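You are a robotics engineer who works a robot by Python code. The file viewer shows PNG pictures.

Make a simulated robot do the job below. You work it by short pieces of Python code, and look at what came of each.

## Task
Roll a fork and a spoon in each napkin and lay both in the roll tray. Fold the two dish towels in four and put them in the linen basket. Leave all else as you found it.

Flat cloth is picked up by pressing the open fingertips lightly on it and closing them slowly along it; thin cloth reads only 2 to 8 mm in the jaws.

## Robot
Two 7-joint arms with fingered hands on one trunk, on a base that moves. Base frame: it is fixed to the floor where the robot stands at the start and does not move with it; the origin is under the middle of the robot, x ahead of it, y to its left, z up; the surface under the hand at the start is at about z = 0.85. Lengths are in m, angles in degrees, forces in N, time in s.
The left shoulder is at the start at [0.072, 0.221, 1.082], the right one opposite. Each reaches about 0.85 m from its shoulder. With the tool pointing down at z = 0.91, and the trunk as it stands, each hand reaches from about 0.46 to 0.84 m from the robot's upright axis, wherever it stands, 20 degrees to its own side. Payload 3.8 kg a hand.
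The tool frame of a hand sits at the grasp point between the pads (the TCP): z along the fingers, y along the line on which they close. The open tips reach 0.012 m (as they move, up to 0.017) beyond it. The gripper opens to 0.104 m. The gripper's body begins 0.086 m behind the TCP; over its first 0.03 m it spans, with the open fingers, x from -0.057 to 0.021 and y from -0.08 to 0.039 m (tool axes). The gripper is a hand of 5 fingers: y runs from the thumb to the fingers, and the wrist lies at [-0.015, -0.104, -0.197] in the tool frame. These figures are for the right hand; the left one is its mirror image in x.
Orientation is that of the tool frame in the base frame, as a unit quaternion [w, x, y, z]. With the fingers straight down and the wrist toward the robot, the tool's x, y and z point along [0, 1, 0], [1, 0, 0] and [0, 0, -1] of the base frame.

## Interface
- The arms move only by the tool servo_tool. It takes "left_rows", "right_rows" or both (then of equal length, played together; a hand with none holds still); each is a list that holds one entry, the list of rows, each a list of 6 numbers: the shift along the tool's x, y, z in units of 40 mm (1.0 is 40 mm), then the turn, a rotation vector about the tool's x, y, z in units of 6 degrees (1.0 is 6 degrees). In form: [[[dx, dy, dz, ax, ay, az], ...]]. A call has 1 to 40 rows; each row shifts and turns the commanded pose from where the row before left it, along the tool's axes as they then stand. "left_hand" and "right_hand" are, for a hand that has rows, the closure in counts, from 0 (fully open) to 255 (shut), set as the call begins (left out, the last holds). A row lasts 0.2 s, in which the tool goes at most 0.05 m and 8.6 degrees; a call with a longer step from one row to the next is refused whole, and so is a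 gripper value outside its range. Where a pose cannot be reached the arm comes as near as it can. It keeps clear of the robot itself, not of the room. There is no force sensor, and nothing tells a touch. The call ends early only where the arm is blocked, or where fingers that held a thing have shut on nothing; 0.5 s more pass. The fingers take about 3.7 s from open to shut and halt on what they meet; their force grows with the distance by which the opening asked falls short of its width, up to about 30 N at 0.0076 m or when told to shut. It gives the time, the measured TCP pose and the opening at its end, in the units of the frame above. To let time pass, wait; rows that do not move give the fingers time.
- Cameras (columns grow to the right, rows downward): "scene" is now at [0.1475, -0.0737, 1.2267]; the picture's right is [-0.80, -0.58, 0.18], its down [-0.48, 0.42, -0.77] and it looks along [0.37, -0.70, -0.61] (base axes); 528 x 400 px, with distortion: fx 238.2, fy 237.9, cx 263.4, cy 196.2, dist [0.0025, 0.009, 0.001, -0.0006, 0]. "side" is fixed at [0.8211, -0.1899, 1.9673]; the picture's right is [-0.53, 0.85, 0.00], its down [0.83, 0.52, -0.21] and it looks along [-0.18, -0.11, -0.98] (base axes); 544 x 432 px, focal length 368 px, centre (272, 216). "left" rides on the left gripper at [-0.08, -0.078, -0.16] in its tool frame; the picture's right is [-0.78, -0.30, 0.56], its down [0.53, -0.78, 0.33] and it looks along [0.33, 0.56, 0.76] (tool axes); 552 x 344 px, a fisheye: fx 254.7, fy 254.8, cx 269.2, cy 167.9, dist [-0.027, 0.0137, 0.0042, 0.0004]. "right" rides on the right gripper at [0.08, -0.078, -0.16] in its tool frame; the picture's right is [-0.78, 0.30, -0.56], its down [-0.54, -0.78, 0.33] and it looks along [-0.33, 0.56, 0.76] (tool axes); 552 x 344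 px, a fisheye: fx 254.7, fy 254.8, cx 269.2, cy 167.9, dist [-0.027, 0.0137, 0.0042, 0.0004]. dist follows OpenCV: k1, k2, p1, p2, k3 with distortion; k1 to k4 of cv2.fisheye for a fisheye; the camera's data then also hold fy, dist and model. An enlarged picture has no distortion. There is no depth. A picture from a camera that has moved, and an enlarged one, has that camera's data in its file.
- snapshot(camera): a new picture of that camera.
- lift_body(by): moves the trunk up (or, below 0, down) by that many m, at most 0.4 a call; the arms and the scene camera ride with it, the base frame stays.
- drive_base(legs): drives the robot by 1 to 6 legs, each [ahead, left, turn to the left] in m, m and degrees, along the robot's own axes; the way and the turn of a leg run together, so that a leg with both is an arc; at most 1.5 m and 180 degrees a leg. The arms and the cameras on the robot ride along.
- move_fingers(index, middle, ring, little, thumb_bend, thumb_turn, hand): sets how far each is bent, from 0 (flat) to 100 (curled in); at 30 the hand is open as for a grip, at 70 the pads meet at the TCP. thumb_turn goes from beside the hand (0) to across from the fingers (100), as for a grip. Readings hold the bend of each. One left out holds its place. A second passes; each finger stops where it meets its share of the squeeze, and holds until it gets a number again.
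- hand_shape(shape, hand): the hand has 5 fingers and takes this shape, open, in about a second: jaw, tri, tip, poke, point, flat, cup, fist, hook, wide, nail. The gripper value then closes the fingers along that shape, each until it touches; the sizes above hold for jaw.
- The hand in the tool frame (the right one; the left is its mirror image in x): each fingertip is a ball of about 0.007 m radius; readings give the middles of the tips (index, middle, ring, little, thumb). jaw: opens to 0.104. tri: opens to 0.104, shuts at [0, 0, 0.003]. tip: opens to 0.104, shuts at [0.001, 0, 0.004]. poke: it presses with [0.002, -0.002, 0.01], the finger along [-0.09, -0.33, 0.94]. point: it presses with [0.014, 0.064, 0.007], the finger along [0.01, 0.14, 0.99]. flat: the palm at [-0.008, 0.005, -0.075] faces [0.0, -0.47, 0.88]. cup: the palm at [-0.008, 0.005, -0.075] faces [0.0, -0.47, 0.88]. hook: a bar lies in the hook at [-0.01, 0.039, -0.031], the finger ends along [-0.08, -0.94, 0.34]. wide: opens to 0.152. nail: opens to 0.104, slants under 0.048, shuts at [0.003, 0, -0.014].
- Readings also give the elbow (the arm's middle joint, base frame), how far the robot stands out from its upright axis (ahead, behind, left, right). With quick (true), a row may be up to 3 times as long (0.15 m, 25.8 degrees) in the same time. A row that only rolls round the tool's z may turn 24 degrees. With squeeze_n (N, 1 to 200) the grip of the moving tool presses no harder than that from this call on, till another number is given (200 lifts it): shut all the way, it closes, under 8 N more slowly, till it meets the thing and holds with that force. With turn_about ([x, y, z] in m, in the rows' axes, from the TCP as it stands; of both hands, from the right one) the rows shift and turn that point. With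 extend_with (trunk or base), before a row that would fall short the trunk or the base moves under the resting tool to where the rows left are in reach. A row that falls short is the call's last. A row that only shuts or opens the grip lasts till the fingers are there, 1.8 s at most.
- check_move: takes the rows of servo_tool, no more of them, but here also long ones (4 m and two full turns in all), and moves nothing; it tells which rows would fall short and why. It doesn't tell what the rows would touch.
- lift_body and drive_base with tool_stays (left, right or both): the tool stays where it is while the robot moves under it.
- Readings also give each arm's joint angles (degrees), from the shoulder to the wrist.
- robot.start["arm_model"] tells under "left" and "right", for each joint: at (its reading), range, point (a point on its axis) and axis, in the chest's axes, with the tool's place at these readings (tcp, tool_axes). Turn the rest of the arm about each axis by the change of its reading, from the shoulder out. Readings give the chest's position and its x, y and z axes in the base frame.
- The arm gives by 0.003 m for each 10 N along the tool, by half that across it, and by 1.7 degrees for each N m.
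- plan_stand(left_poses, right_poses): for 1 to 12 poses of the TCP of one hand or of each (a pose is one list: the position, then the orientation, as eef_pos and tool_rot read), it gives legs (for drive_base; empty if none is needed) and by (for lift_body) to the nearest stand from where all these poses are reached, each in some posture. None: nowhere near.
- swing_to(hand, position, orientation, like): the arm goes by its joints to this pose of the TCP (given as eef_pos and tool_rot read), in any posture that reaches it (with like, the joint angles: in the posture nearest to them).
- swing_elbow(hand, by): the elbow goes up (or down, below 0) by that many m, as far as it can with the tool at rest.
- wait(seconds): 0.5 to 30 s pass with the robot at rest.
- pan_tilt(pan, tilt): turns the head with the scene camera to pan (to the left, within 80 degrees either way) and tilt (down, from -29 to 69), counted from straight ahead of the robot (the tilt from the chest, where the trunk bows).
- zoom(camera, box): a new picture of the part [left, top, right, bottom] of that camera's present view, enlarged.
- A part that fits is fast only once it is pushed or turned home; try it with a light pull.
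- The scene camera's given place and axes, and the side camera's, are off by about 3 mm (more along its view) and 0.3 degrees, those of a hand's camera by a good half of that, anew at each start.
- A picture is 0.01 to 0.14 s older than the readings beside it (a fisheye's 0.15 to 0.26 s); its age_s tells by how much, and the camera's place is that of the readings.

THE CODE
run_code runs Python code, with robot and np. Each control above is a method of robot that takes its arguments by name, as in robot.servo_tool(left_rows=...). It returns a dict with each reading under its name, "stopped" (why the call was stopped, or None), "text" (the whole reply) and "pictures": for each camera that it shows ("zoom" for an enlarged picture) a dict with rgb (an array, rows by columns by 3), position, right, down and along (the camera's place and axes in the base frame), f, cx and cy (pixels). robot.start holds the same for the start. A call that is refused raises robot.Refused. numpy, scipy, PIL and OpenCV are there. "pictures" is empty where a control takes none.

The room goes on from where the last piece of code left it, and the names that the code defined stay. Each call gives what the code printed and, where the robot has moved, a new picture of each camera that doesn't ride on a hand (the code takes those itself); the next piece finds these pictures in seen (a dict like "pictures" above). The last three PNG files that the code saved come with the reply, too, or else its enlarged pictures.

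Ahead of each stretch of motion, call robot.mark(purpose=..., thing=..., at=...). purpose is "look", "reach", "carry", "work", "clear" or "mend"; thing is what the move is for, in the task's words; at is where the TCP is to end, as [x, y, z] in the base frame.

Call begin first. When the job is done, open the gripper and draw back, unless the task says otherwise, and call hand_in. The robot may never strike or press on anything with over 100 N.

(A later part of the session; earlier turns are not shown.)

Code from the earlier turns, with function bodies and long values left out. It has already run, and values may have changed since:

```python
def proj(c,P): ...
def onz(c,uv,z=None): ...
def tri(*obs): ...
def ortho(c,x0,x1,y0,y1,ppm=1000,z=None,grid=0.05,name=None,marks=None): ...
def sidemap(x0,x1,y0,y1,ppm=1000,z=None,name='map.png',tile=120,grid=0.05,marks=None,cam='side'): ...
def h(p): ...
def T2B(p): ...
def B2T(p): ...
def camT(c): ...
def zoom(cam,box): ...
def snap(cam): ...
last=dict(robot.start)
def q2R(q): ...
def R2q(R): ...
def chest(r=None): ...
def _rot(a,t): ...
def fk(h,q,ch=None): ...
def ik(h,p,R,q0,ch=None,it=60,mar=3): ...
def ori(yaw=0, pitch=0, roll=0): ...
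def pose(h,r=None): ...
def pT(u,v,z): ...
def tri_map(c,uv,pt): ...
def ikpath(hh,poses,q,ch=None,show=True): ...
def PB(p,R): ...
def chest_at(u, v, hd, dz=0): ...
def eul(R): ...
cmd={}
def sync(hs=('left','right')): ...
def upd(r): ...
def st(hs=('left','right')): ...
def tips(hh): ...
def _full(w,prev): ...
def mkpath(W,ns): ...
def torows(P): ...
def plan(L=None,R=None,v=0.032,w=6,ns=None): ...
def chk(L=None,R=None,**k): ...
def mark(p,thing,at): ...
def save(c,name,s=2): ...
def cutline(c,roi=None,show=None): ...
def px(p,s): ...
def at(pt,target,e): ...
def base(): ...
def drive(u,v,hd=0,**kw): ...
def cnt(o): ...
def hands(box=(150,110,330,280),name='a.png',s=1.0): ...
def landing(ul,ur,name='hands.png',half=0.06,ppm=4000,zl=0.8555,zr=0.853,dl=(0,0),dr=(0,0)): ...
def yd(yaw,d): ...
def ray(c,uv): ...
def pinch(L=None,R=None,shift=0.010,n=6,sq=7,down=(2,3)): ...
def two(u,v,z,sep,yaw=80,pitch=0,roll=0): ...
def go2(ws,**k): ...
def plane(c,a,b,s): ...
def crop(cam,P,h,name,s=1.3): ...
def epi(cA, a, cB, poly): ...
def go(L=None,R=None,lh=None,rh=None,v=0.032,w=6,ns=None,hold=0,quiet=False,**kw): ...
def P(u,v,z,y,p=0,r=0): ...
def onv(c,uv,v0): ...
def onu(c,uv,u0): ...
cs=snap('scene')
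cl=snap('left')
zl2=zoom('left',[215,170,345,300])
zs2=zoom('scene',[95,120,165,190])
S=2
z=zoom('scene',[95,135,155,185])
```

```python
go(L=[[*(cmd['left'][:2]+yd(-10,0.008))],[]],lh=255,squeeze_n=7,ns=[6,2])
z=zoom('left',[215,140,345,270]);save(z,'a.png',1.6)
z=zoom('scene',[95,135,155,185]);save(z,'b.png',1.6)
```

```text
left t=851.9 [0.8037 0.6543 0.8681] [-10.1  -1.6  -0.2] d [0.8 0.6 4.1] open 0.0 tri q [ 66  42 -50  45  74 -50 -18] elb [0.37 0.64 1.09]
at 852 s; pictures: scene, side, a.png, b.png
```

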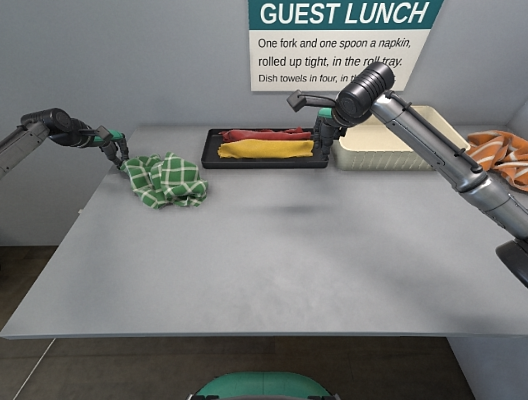

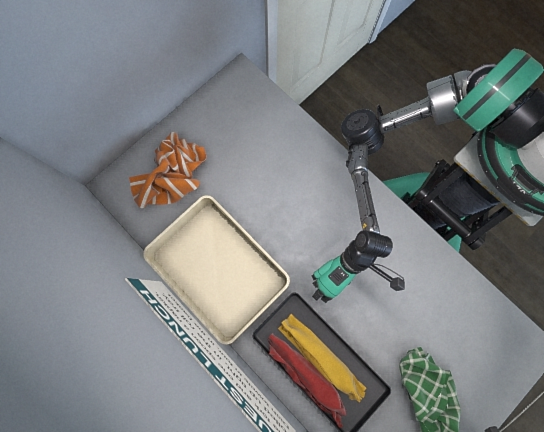

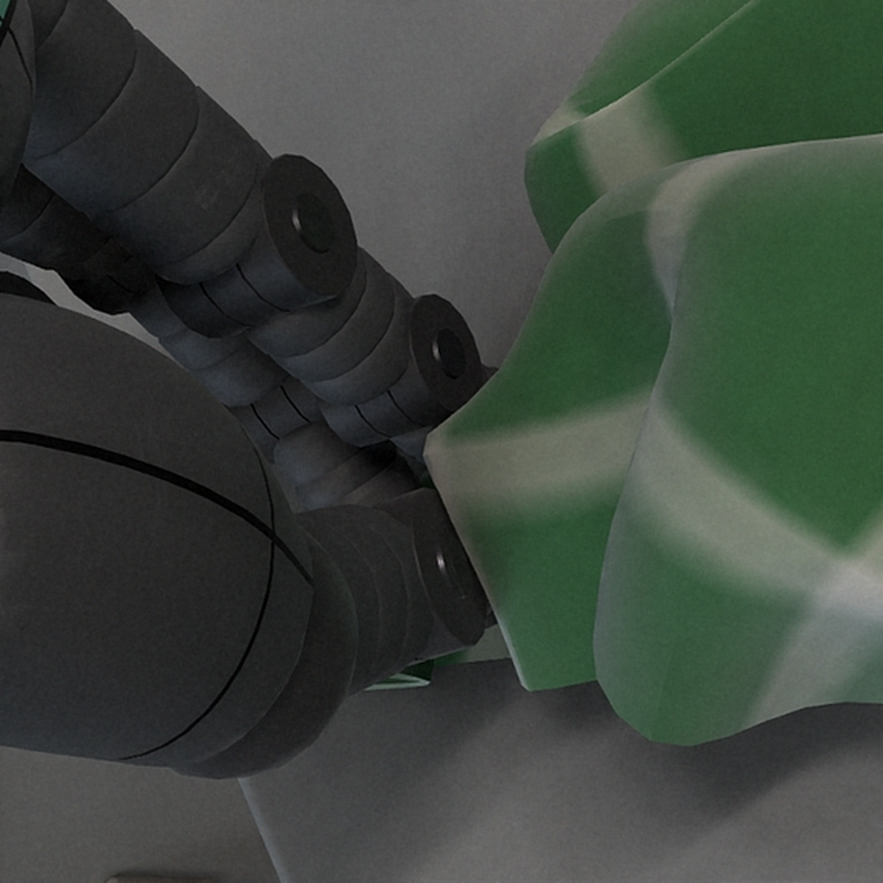

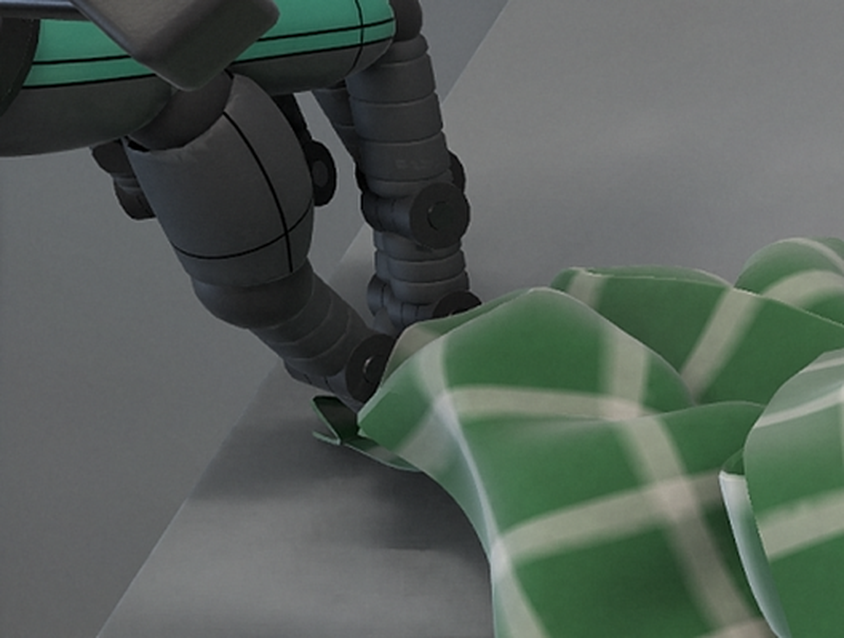

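```python
mark('work','green dish towel',(0.60,0.42,1.3))
go(L=[[0.803,0.654,0.88],[0.79,0.648,0.94,-10,-5,0]],lh=255,squeeze_n=22,ns=[2,3])
z=zoom('left',[190,130,390,330]);save(z,'a.png',1.6)
z=zoom('scene',[80,110,215,215]);save(z,'b.png',1.8)
```

```text
left t=854.4 [0.791  0.6495 0.9402] [-10.   -4.9  -0.1] d [1.  1.5 0.2] open 0.0 tri q [ 66  52 -51  63  73 -53  -8] elb [0.35 0.68 1.11]
at 856 s; pictures: scene, side, a.png, b.png
```

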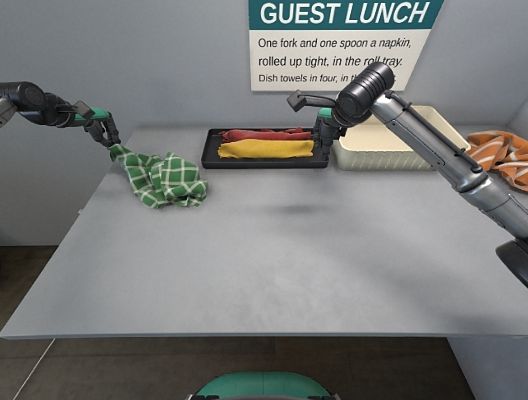

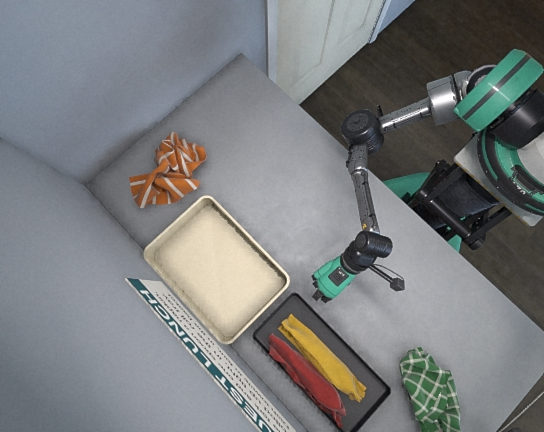

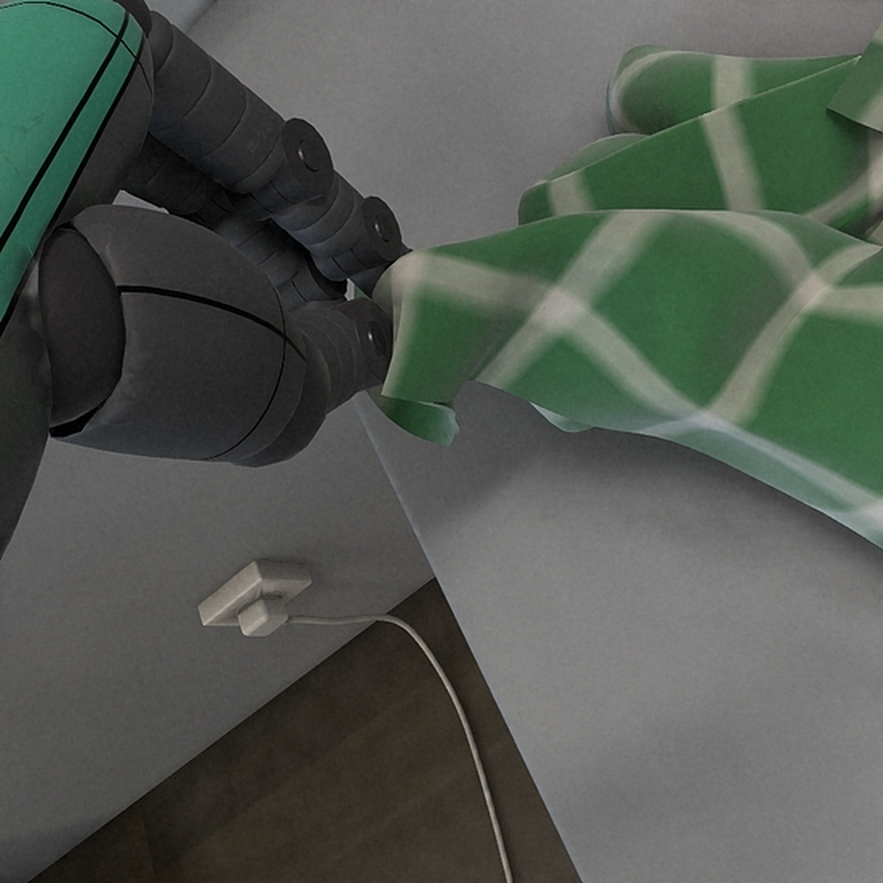

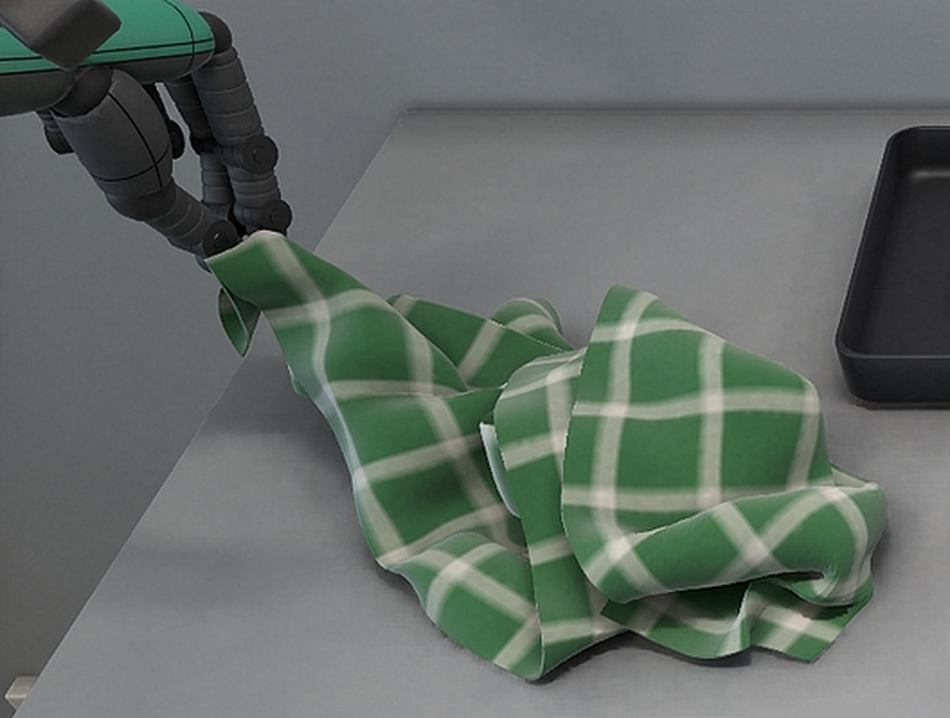

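```python
q=np.array(last['left_joint angles'])
for pit in (-30,-50):
    print(pit);ikpath('left',[P(0.72,0.58,1.10,-10,pit*0.4),P(0.64,0.48,1.27,-12,pit*0.8),P(0.61,0.36,1.36,-15,pit)],q)
print([j['range'] for j in robot.start['arm_model']['left']['joints']] if 'joints' in robot.start['arm_model']['left'] else robot.start['arm_model']['left'])
```

```text
-30
[0.72 0.58 1.1 ] err 0.0000 worst 0.0000 [ 70.  68. -46.  98.  70. -64.  16.] elbow [0.29 0.72 1.15]
[0.64 0.48 1.27] err 0.0000 worst 0.0000 [ 86.  65. -38. 116.  69. -80.  33.] elbow [0.31 0.72 1.19]
[0.61 0.36 1.36] err 0.0000 worst 0.0000 [103.  43. -43. 113.  62. -92.  43.] elbow [0.39 0.65 1.24]
-50
[0.72 0.58 1.1 ] err 0.0000 worst 0.0000 [ 64.  73. -44. 104.  68. -52.  20.] elbow [0.26 0.74 1.16]
[0.64 0.48 1.27] err 0.0000 worst 0.0000 [ 73.  77. -34. 127.  60. -58.  42.] elbow [0.25 0.74 1.18]
[0.61 0.36 1.36] err 0.0000 worst 0.0000 [ 90.  52. -39. 129.  45. -77.  51.] elbow [0.36 0.68 1.2 ]
{'at': [120.9, 13.31, -81.1, 98.23, 72.25, -96.43, 82.69], 'range': [[-66.0, 170.0], [-23.0, 147.0], [-147.0, 147.0], [2.0, 144.0], [-164.0, 164.0], [-115.0, 115.0], [-172.0, 172.0]], 'point': [[0.0397, 0.1522, 0.0002], [0.0397, 0.2212, 0.0002], [0.1129, 0.2414, 0.044], [0.287, 0.26, 0.1535], [0.3114, 0.1594, 0.1877], [0.3102, -0.0602, 0.2268], [0.3523, -0.0605, 0.1914]], 'axis': [[0.0, -1.0, 0.0001], [-0.5137, 0.0001, 0.858], [-0.8349, -0.2302, -0.4999], [0.5381, -0.1506, -0.8293], [0.0051, 0.9845, -0.1755], [-0.6387, -0.1319, -0.7581], [-0.7652, 0.0049, 0.6438]], 'slides': [False, False, False, False, False, False, False], 'tcp': [0.4561, -0.0764, 0.058], 'tool_axes': [[0.0008, 1.0, -0.0067], [0.9747, 0.0007, 0.2236], [0.2236, -0.0067, -0.9746]]}
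at 856 s; pictures: none, as the robot has not moved
```

```python
mark('work','green dish towel',(0.61,0.36,1.35))
go(L=[[0.72,0.58,1.10,-10,-16,0],[0.64,0.48,1.27,-12,-32,0],[0.61,0.36,1.35,-15,-40,0]],v=0.028,hold=3)
cs=snap('scene');save(cs,'a.png',2)
cd=zoom('side',[330,250,530,410]);save(cd,'b.png',1.6)
```

```text
left t=860.9 [0.6107 0.3614 1.3497] [-15.2 -40.    0. ] d [ 0.7  1.4 -0.3] open 0.0 tri q [ 96  49 -41 123  55 -84  47] elb [0.37 0.67 1.21]
at 862 s; pictures: scene, side, a.png, b.png
```

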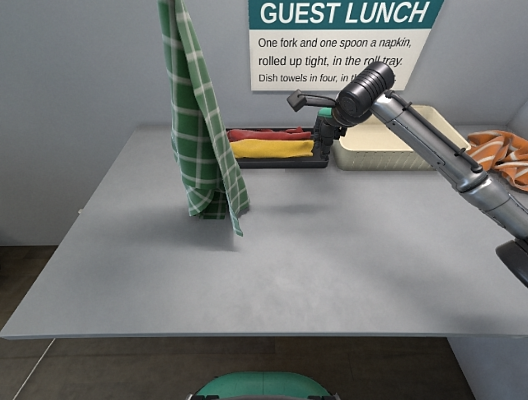

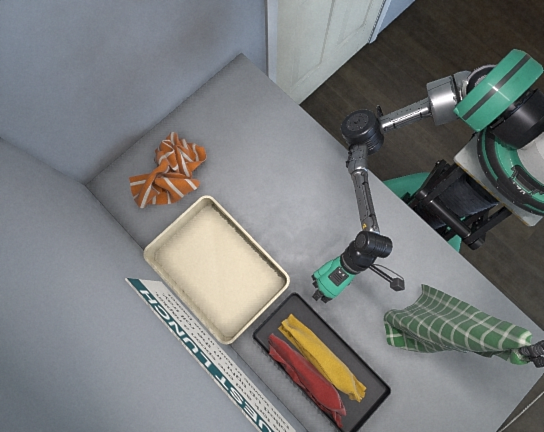

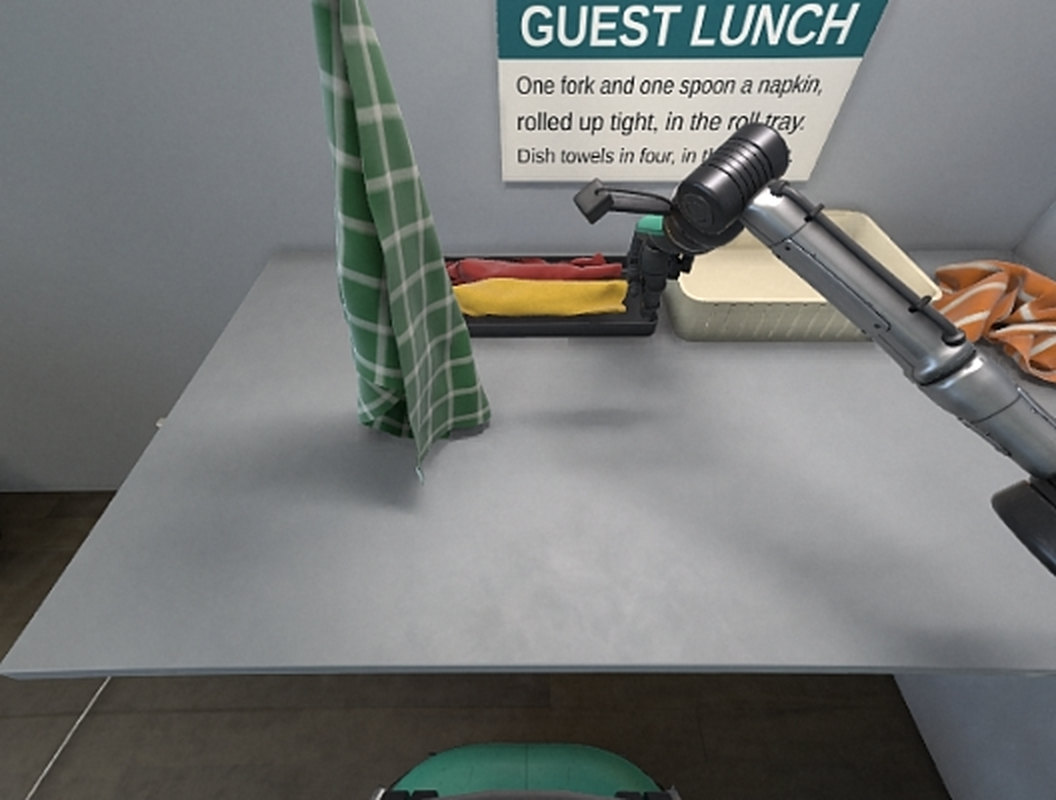

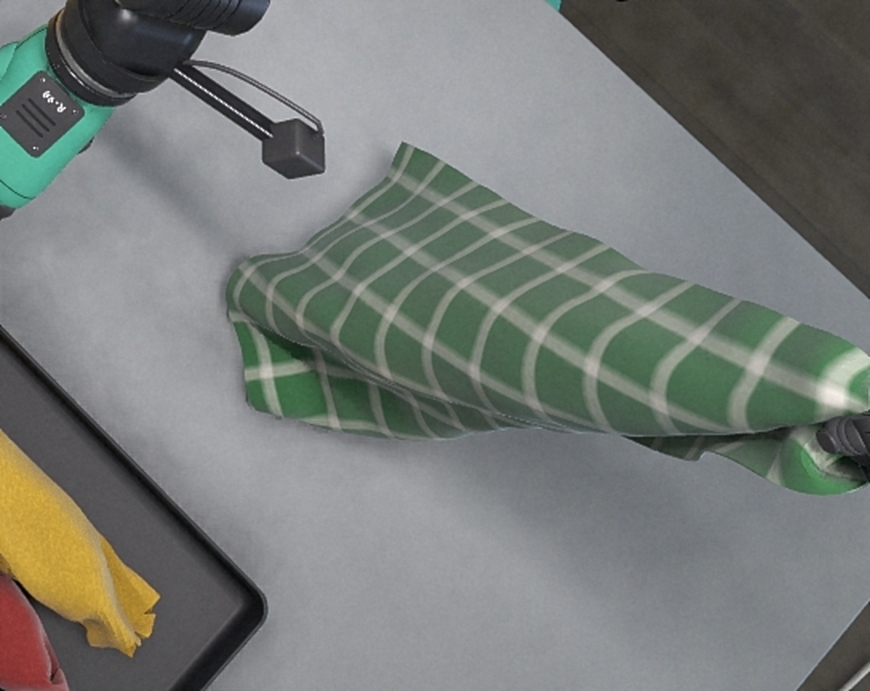

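```python
zs=zoom('scene',[130,130,290,260]);save(zs,'a.png',2)
zt=zoom('scene',[110,0,290,140]);save(zt,'b.png',2)
cl=snap('left');save(cl,'c.png',2)
cd=zoom('side',[370,270,544,390]);
print(last.keys())
```

```text
dict_keys(['stopped', 'text', 'time', 'left_eef_pos', 'left_tool_rot', 'left_opening', 'left_shape', 'left_bend', 'left_fingertips', 'left_joint angles', 'left_elbow', 'right_eef_pos', 'right_tool_rot', 'right_opening', 'right_shape', 'right_bend', 'right_fingertips', 'right_joint angles', 'right_elbow', 'trunk travel left (down, up)', 'robot x, y, heading', 'stands out', 'chest position', 'chest axes', 'head pan, tilt', 'pictures', 'arm_model', "left joints allow a turn about the tool's z of", "right joints allow a turn about the tool's z of", 'stopped in row 5 (right hand)', 'left hand out of reach, approached as far as the arm can'])
at 867 s; pictures: a.png, b.png, c.png
```

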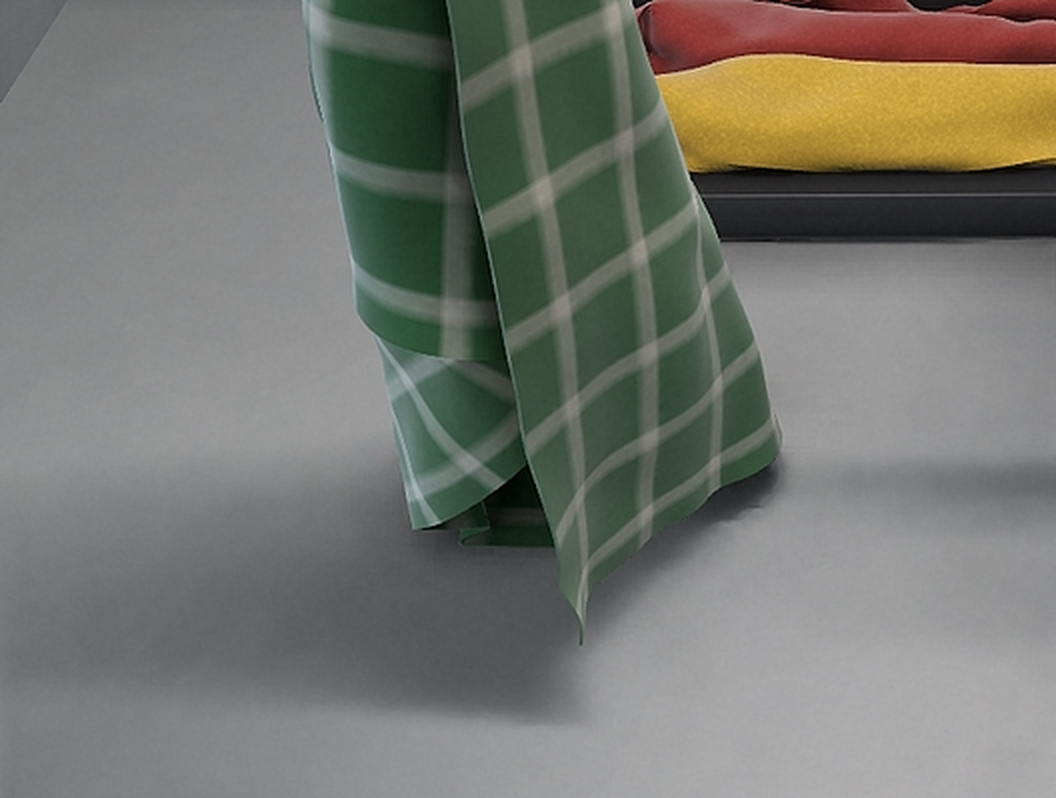

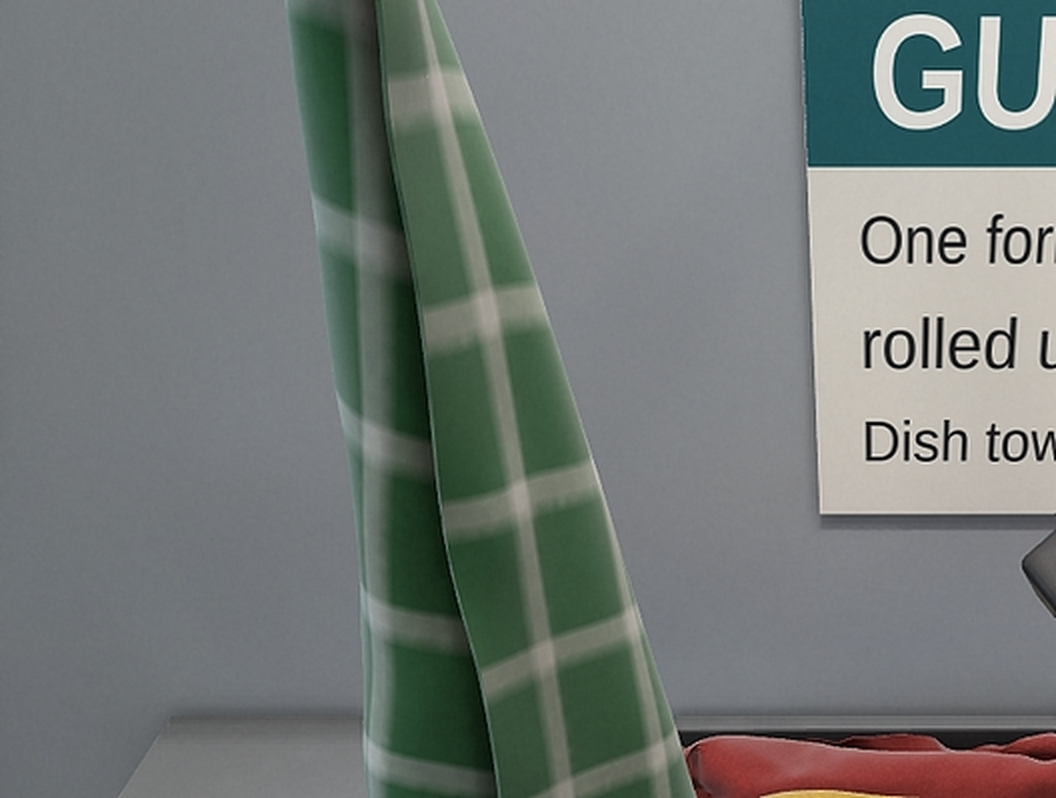

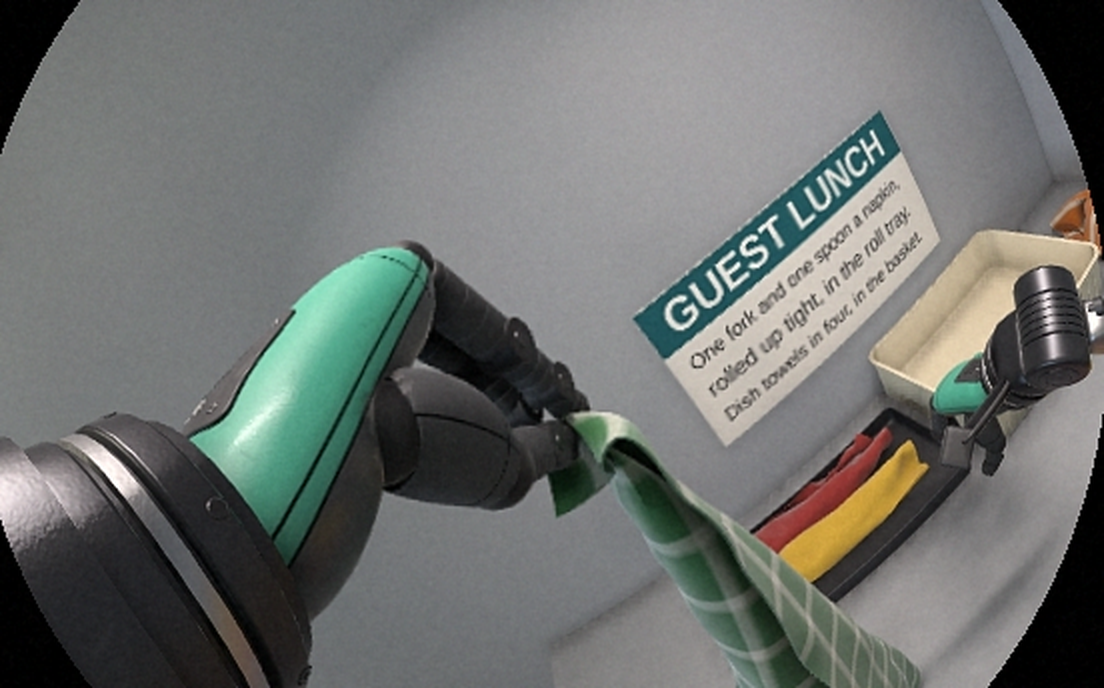

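```python
import time
time.sleep(2)
zs=zoom('scene',[160,150,270,250]);save(zs,'a.png',2)
cd=zoom('side',[375,272,495,372]);save(cd,'b.png',2)
zs_=zoom('scene',[160,150,270,250]);print(np.abs(zs_['rgb'].astype(float)-zs['rgb']).mean())
print(snap('right')['position'],zs['position'])
```

```text
1.1302577782840941
[0.637192   0.18233173 1.1318    ] [0.25020654 0.24166393 1.325     ]
at 867 s; pictures: a.png, b.png
```

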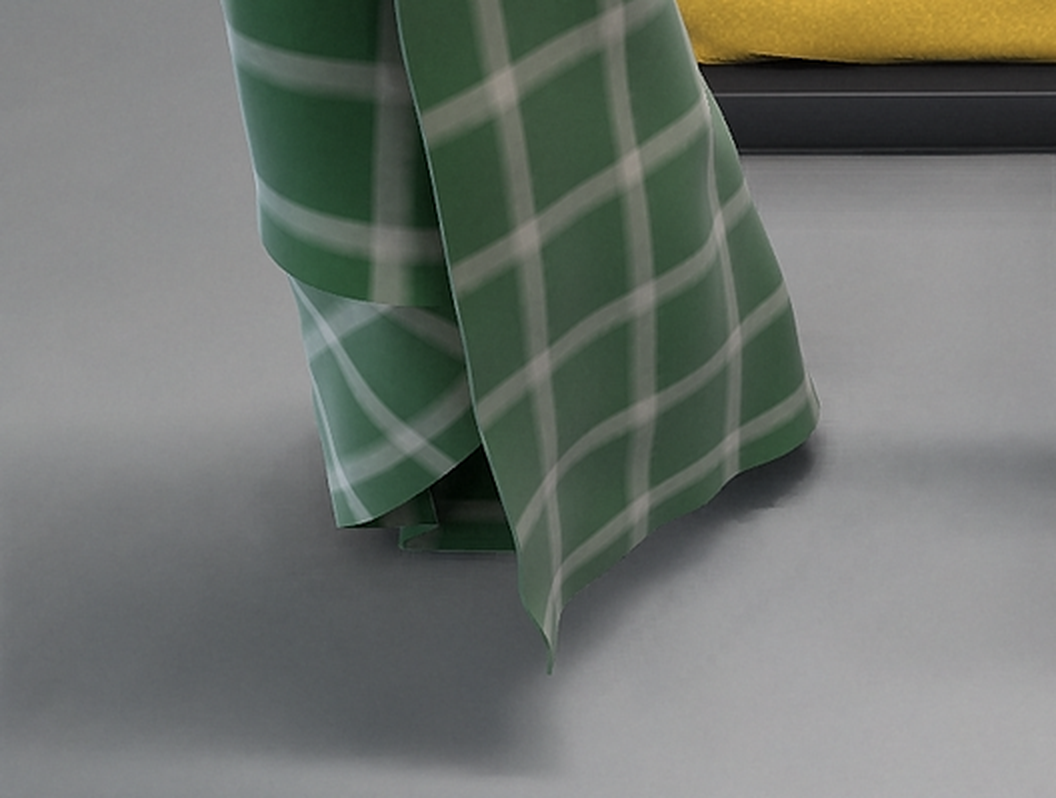

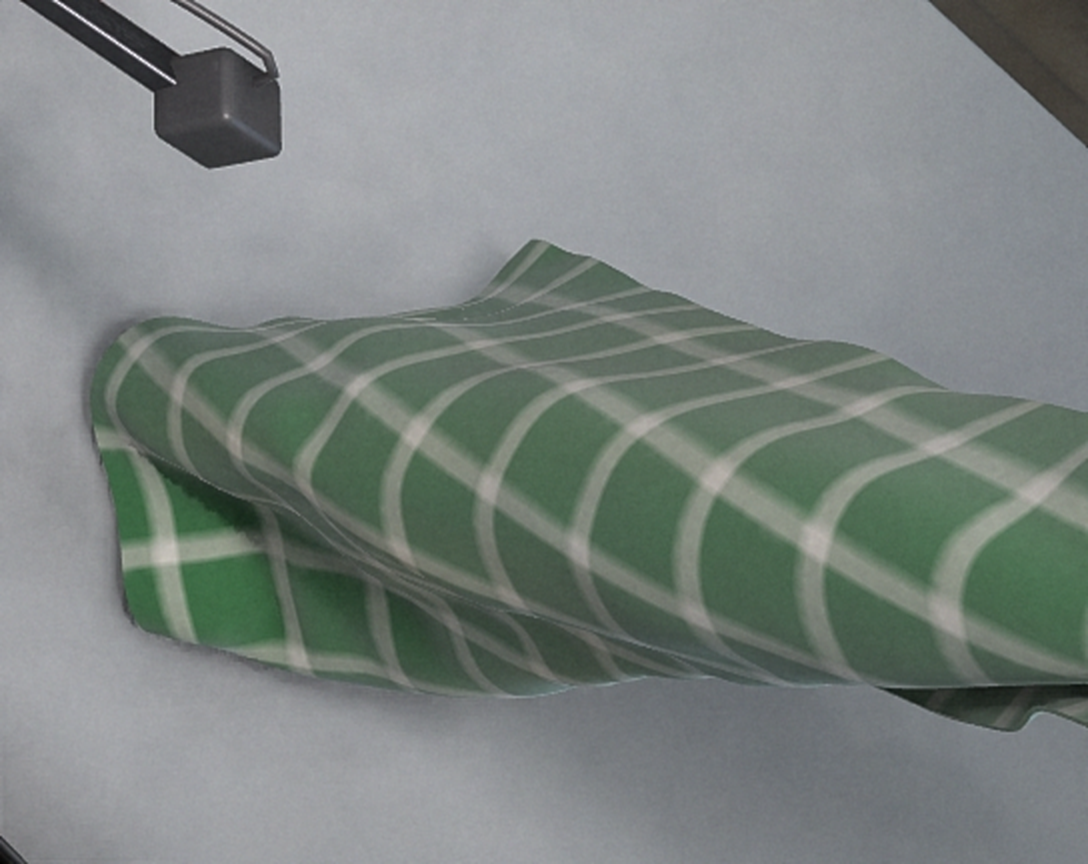

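```python
S=2
for n,a,b in [('E',(550,672),(532,241)),('edge1',(520,605),(545,241)),('edge2',(513,540),(592,259)),('edge3',(478,425),(652,290)),('edge4',(452,280),(705,310)),('edge5',(422,127),(755,327)),('cross11',(556,585),(497,292)),('cross21',(550,483),(530,300)),('cross31',(540,370),(590,316)),('cross41',(526,240),(648,335)),('cross51',(500,92),(712,357)),('cross52',(615,30),(520,365))]:
    print(n,tri((zs,px(a,S)),(cd,px(b,S))))
qr=np.array(last['right_joint angles'])
for tgt in [(0.56,0.30,0.93),(0.62,0.2,0.95),(0.62,0.1,0.95)]:
  for yw,pt,rl in [(-45,0,70),(-60,0,70),(-30,0,70),(-45,0,50),(-60,-20,60)]:
    o=ikpath('right',[P(*tgt,yw,pt,rl)],qr,show=False)[0]
    R_=ori(yw,pt,rl);w_=np.array(tgt)+R_@[-0.015,-0.104,-0.197]
    print(tgt,(yw,pt,rl),'err %.3f'%o[1],o[0].round(0),'wrist',w_.round(2),'elb',fk('right',o[0],None)[2][3].round(2))
```

```text
E (array([0.52802924, 0.33544821, 0.90360446]), array([0.0001, 0.0001]))
edge1 (array([0.53182195, 0.33583482, 0.92680424]), array([0.0046, 0.0046]))
edge2 (array([0.53349474, 0.33746207, 0.95311349]), array([0.0008, 0.0008]))
edge3 (array([0.53903869, 0.3420684 , 0.99039392]), array([0.0007, 0.0007]))
edge4 (array([0.5453639 , 0.34184583, 1.03168182]), array([0.0008, 0.0008]))
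edge5 (array([0.55119327, 0.34131163, 1.07001746]), array([0.0001, 0.0001]))
cross11 (array([0.55060995, 0.33562357, 0.91110475]), array([0.0001, 0.0001]))
cross21 (array([0.55543719, 0.33263742, 0.94843253]), array([0., 0.]))
cross31 (array([0.55782954, 0.33218477, 0.9894629 ]), array([0.0027, 0.0027]))
cross41 (array([0.56179536, 0.33184218, 1.02934121]), array([0.0045, 0.0045]))
cross51 (array([0.56590202, 0.33281965, 1.06906867]), array([0.0054, 0.0054]))
cross52 (array([0.60118912, 0.30786156, 1.05620174]), array([0.0003, 0.0003]))
(0.56, 0.3, 0.93) (-45, 0, 70) err 0.000 [  7.  16. -55. 122. -50. -63. 136.] wrist [0.35 0.24 0.98] elb [ 0.18 -0.03  0.9 ]
(0.56, 0.3, 0.93) (-60, 0, 70) err 0.000 [ 15.   9. -65. 114. -58. -84. 146.] wrist [0.34 0.29 0.98] elb [ 0.22 -0.    0.9 ]
(0.56, 0.3, 0.93) (-30, 0, 70) err 0.000 [  1.  18. -44. 125. -30. -44. 117.] wrist [0.37 0.19 0.98] elb [ 0.16 -0.05  0.91]
(0.56, 0.3, 0.93) (-45, 0, 50) err 0.000 [ 25.  15. -63. 123. -28. -90. 122.] wrist [0.37 0.26 1.05] elb [ 0.27 -0.03  0.92]
(0.56, 0.3, 0.93) (-60, -20, 60) err 0.000 [ 24.   8. -74. 108. -60. -96. 132.] wrist [0.34 0.32 0.97] elb [0.27 0.01 0.92]
(0.62, 0.2, 0.95) (-45, 0, 70) err 0.000 [  4.  23. -35. 126. -30. -52. 125.] wrist [0.41 0.14 1.  ] elb [ 0.18 -0.08  0.92]
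(0.62, 0.2, 0.95) (-60, 0, 70) err 0.000 [ 11.  19. -47. 123. -46. -72. 139.] wrist [0.4  0.19 1.  ] elb [ 0.21 -0.06  0.91]
(0.62, 0.2, 0.95) (-30, 0, 70) err 0.000 [  2.  27. -26. 126.  -2. -38. 103.] wrist [0.43 0.09 1.  ] elb [ 0.17 -0.1   0.92]
(0.62, 0.2, 0.95) (-45, 0, 50) err 0.000 [ 23.  27. -45. 127. -13. -80. 115.] wrist [0.43 0.16 1.07] elb [ 0.26 -0.1   0.94]
(0.62, 0.2, 0.95) (-60, -20, 60) err 0.000 [ 21.  22. -58. 119. -52. -84. 127.] wrist [0.4  0.22 0.99] elb [ 0.25 -0.06  0.93]
(0.62, 0.1, 0.95) (-45, 0, 70) err 0.000 [ -7.  32. -16. 131. -14. -41. 119.] wrist [0.41 0.04 1.  ] elb [ 0.13 -0.13  0.94]
(0.62, 0.1, 0.95) (-60, 0, 70) err 0.000 [ -1.  30. -29. 131. -36. -61. 137.] wrist [0.4  0.09 1.  ] elb [ 0.16 -0.11  0.93]
(0.62, 0.1, 0.95) (-30, 0, 70) err 0.000 [ -7.  39. -10. 127.  19. -29.  95.] wrist [ 0.43 -0.01  1.  ] elb [ 0.14 -0.16  0.96]
(0.62, 0.1, 0.95) (-45, 0, 50) err 0.000 [ 12.  43. -28. 134.  -0. -70. 113.] wrist [0.43 0.06 1.07] elb [ 0.21 -0.17  0.97]
(0.62, 0.1, 0.95) (-60, -20, 60) err 0.000 [  9.  36. -43. 128. -46. -73. 129.] wrist [0.4  0.12 0.99] elb [ 0.2  -0.13  0.95]
at 867 s; pictures: none, as the robot has not moved
```

```python
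qr=np.array(last['right_joint angles']);ql=np.array(last['left_joint angles'])
print(last['stands out'],last['trunk travel left (down, up)'])
ch=chest_at(0.04,0.243,0)
o=ikpath('right',[P(0.72,0.10,0.975,0,0,0),P(0.60,0.16,1.0,-30,0,35),P(0.50,0.315,0.94,-63,0,72),P(0.55,0.338,0.925,-63,0,72),P(0.58,0.15,1.08,-30,-10,50),P(0.64,0.02,1.22,0,-25,10),P(0.75,0.02,1.18,0,-20,10),P(0.55,0.02,1.0,0,-10,10),P(0.43,0.02,0.92,0,-10,10),P(0.41,0.02,0.92,0,-10,10),P(0.73,0.02,0.88,0,0,10)],qr,ch)
o=ikpath('left',[P(0.61,0.36,1.35,-15,-40,0),P(0.64,0.47,1.22,0,-25,-10),P(0.75,0.47,1.18,0,-20,-10),P(0.55,0.47,1.0,0,-10,-10),P(0.43,0.47,0.92,0,-10,-10),P(0.73,0.47,0.88,0,0,-10),P(0.64,0.46,0.865,-85,0,0),P(0.64,0.25,0.98,-85,0,0),P(0.64,0.02,0.88,-85,0,0)],ql,ch)
```

```text
[0.65, 0.35, 0.51, 0.44] [-0.268, 0.189]
[0.72  0.1   0.975] err 0.0000 worst 0.0000 [ 70.  22. -48.  70.  35. -76.  32.] elbow [ 0.34 -0.07  1.09]
[0.6  0.16 1.  ] err 0.0000 worst 0.0000 [ 43.  31. -37. 116.  21. -83.  88.] elbow [ 0.25 -0.11  1.  ]
[0.5   0.315 0.94 ] err 0.0001 worst 0.0001 [ 20.   5. -66. 107. -57. -87. 149.] elbow [0.16 0.02 0.91]
[0.55  0.338 0.925] err 0.0001 worst 0.0001 [ 25.  -1. -63.  94. -55. -81. 152.] elbow [0.19 0.05 0.92]
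[0.58 0.15 1.08] err 0.0000 worst 0.0001 [ 39.  41. -33. 129.  18. -71.  97.] elbow [ 0.22 -0.16  1.01]
[0.64 0.02 1.22] err 0.0000 worst 0.0000 [ 73.  50. -33. 106.  51. -77.  39.] elbow [ 0.27 -0.19  1.14]
[0.75 0.02 1.18] err 0.0000 worst 0.0000 [ 81.  34. -40.  75.  48. -69.  26.] elbow [ 0.33 -0.13  1.15]
[0.55 0.02 1.  ] err 0.0000 worst 0.0000 [ 42.  67. -35. 125.  48. -64.  52.] elbow [ 0.17 -0.24  1.1 ]
[0.43 0.02 0.92] err 0.0179 worst 0.0179 [ 25.  91. -44. 141.  29. -44.  78.] elbow [ 0.1  -0.27  1.18]
[0.41 0.02 0.92] err 0.0331 worst 0.0331 [  89.   93. -108.  141.   32.  -41.   74.] elbow [ 0.09 -0.27  1.18]
[0.73 0.02 0.88] err 0.0000 worst 0.0002 [  91.   37. -104.   61.   83.  -36.   35.] elbow [ 0.33 -0.13  1.16]
[0.61 0.36 1.35] err 0.0000 worst 0.0000 [ 95.  43. -46. 108.  49. -75.  40.] elbow [0.31 0.65 1.21]
[0.64 0.47 1.22] err 0.0000 worst 0.0000 [ 80.  57. -44. 106.  56. -71.  43.] elbow [0.26 0.7  1.17]
[0.75 0.47 1.18] err 0.0000 worst 0.0000 [ 85.  40. -50.  75.  54. -65.  29.] elbow [0.32 0.63 1.17]
[0.55 0.47 1.  ] err 0.0000 worst 0.0000 [ 55.  74. -50. 125.  51. -58.  57.] elbow [0.17 0.74 1.14]
[0.43 0.47 0.92] err 0.0185 worst 0.0185 [ 39.  93. -58. 141.  29. -42.  78.] elbow [0.1  0.76 1.19]
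[0.73 0.47 0.88] err 0.0000 worst 0.0001 [ 66.  35. -58.  62.  57. -53.  26.] elbow [0.31 0.61 1.08]
[0.64  0.46  0.865] err 0.0000 worst 0.0001 [ 68.  32. -54.  48.  96. -80. -79.] elbow [0.32 0.6  1.09]
[0.64 0.25 0.98] err 0.0000 worst 0.0000 [ 79.  15. -59.  55.  90. -78. -52.] elbow [0.36 0.51 1.12]
[0.64 0.02 0.88] err 0.0379 worst 0.0379 [ 83. -20. -90.  19. 113. -51. -57.] elbow [0.34 0.34 1.14]
at 867 s; pictures: none, as the robot has not moved
```

```python
mark('reach','green dish towel',(0.55,0.338,0.925))
drive(0.04,0.243,0,tool_stays='both')
go(R=[[0.60,0.13,1.0,-28,0,33],[0.505,0.24,0.97,-52,0,62],[0.492,0.308,0.946,-63,0,72]],rh=cnt(0.046),w=7.5)
cr=snap('right');save(cr,'a.png',2)
zs=zoom('scene',[160,130,300,240]);save(zs,'b.png',2)
```

```text
base [ 0.041  0.242 -0.4  ]
left t=869.0 [0.6112 0.3628 1.3497] [-15.  -39.9   0. ] d [0. 0. 0.] open 0.0 tri q [ 94  43 -45 108  49 -75  39] elb [0.31 0.65 1.21]
right t=869.0 [0.7214 0.1032 0.9747] [ 0.1 -1.8 -0.1] d [0. 0. 0.] open 0.0256 tri q [ 69  23 -49  72  34 -75  34] elb [ 0.33 -0.07  1.08]
right t=872.7 [0.4915 0.308  0.946 ] [-63.    0.   72.1] d [-0.5 -0.   0. ] open 0.0462 tri q [ 17   6 -64 110 -60 -86 147] elb [0.15 0.02 0.91]
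at 873 s; pictures: scene, side, a.png, b.png
```

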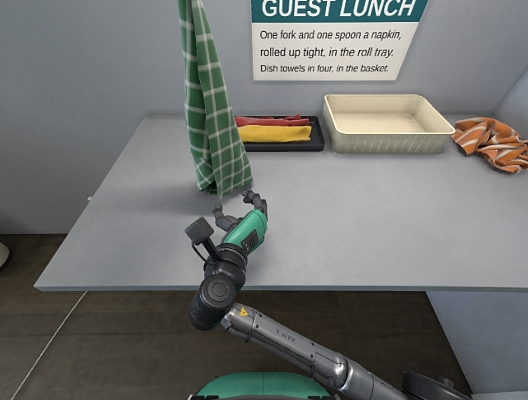

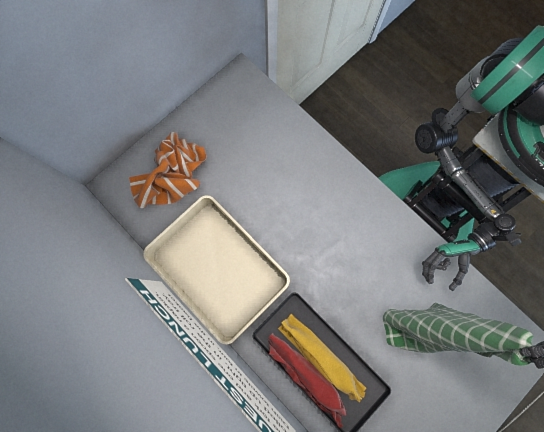

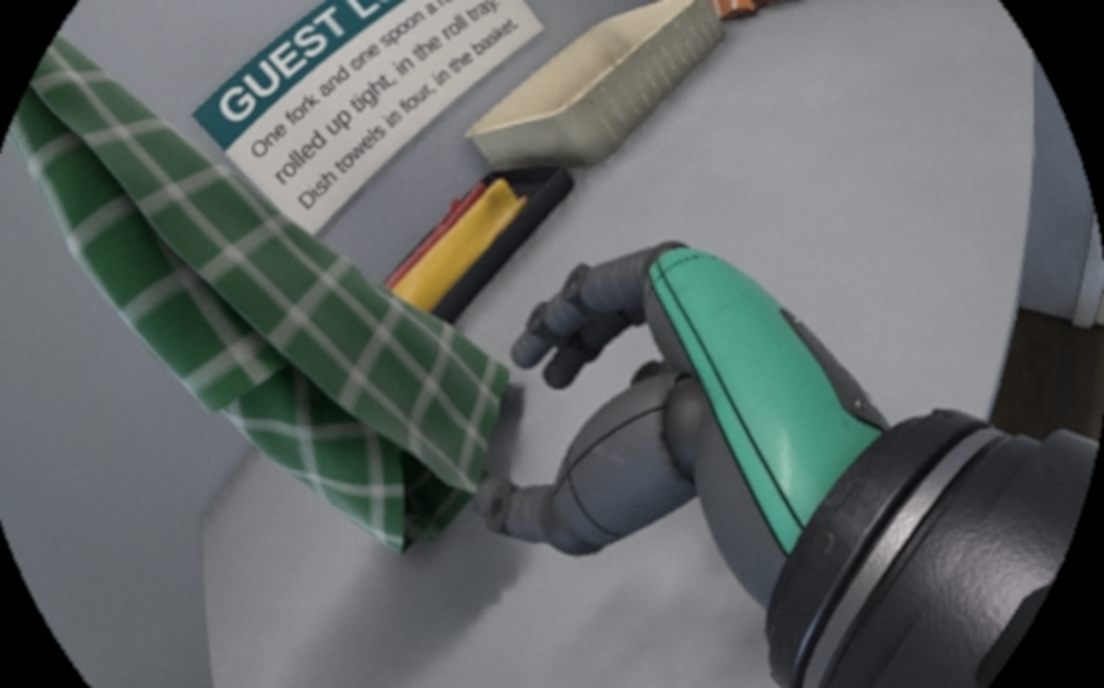

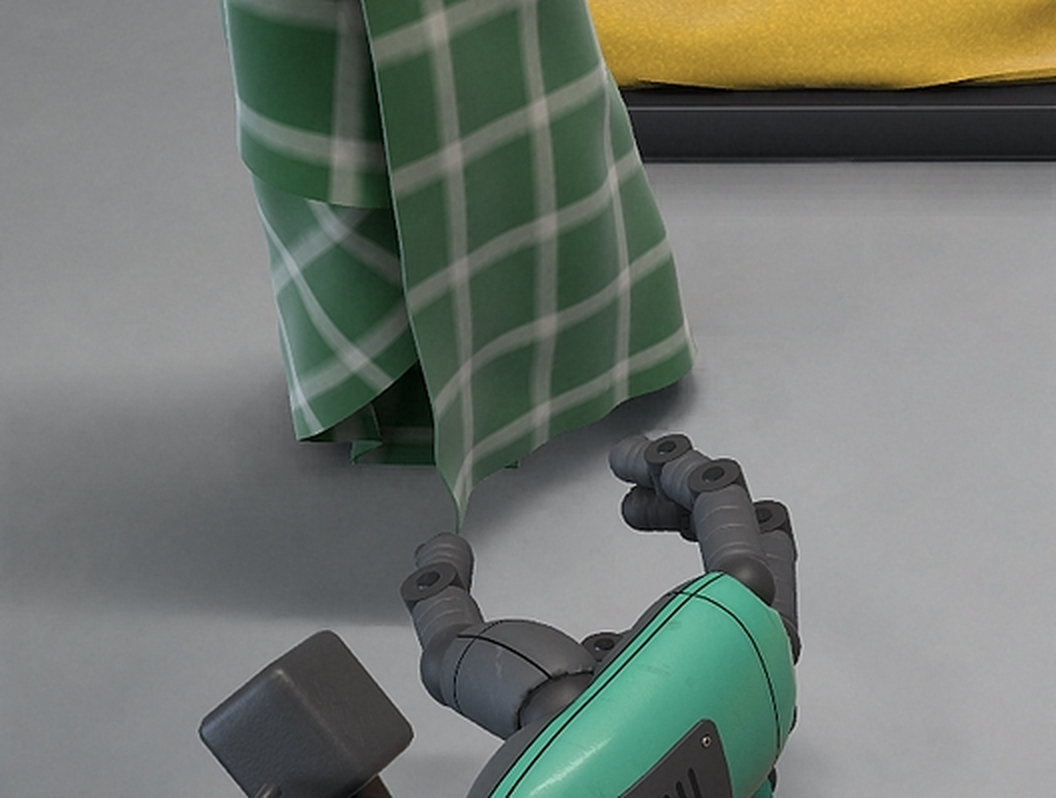

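```python
cd=zoom('side',[405,245,485,325]);save(cd,'a.png',2)
zr=zoom('right',[110,150,300,290]);save(zr,'b.png',2)
t=tips('right');print(t.round(4))
print('scene',(proj(zs,t[[0,1,4]])*2).round(0),'side',(proj(cd,t[[0,1,4]])*2).round(0))
print('E pred',(proj(zs,[[0.528,0.3354,0.9036]])*2).round(0),(proj(cd,[[0.528,0.3354,0.9036]])*2).round(0),(proj(zr,[[0.528,0.3354,0.9036]])*2).round(0))
```

```text
[[0.5114 0.2842 0.9537]
 [0.5061 0.2823 0.9372]
 [0.4354 0.2868 0.9389]
 [0.4249 0.2835 0.9297]
 [0.4796 0.3372 0.9444]]
scene [[627. 466.]
 [635. 517.]
 [438. 570.]] side [[394. 399.]
 [374. 381.]
 [620. 462.]]
E pred [[480. 535.]] [[421. 592.]] [[866. 598.]]
at 873 s; pictures: a.png, b.png
```

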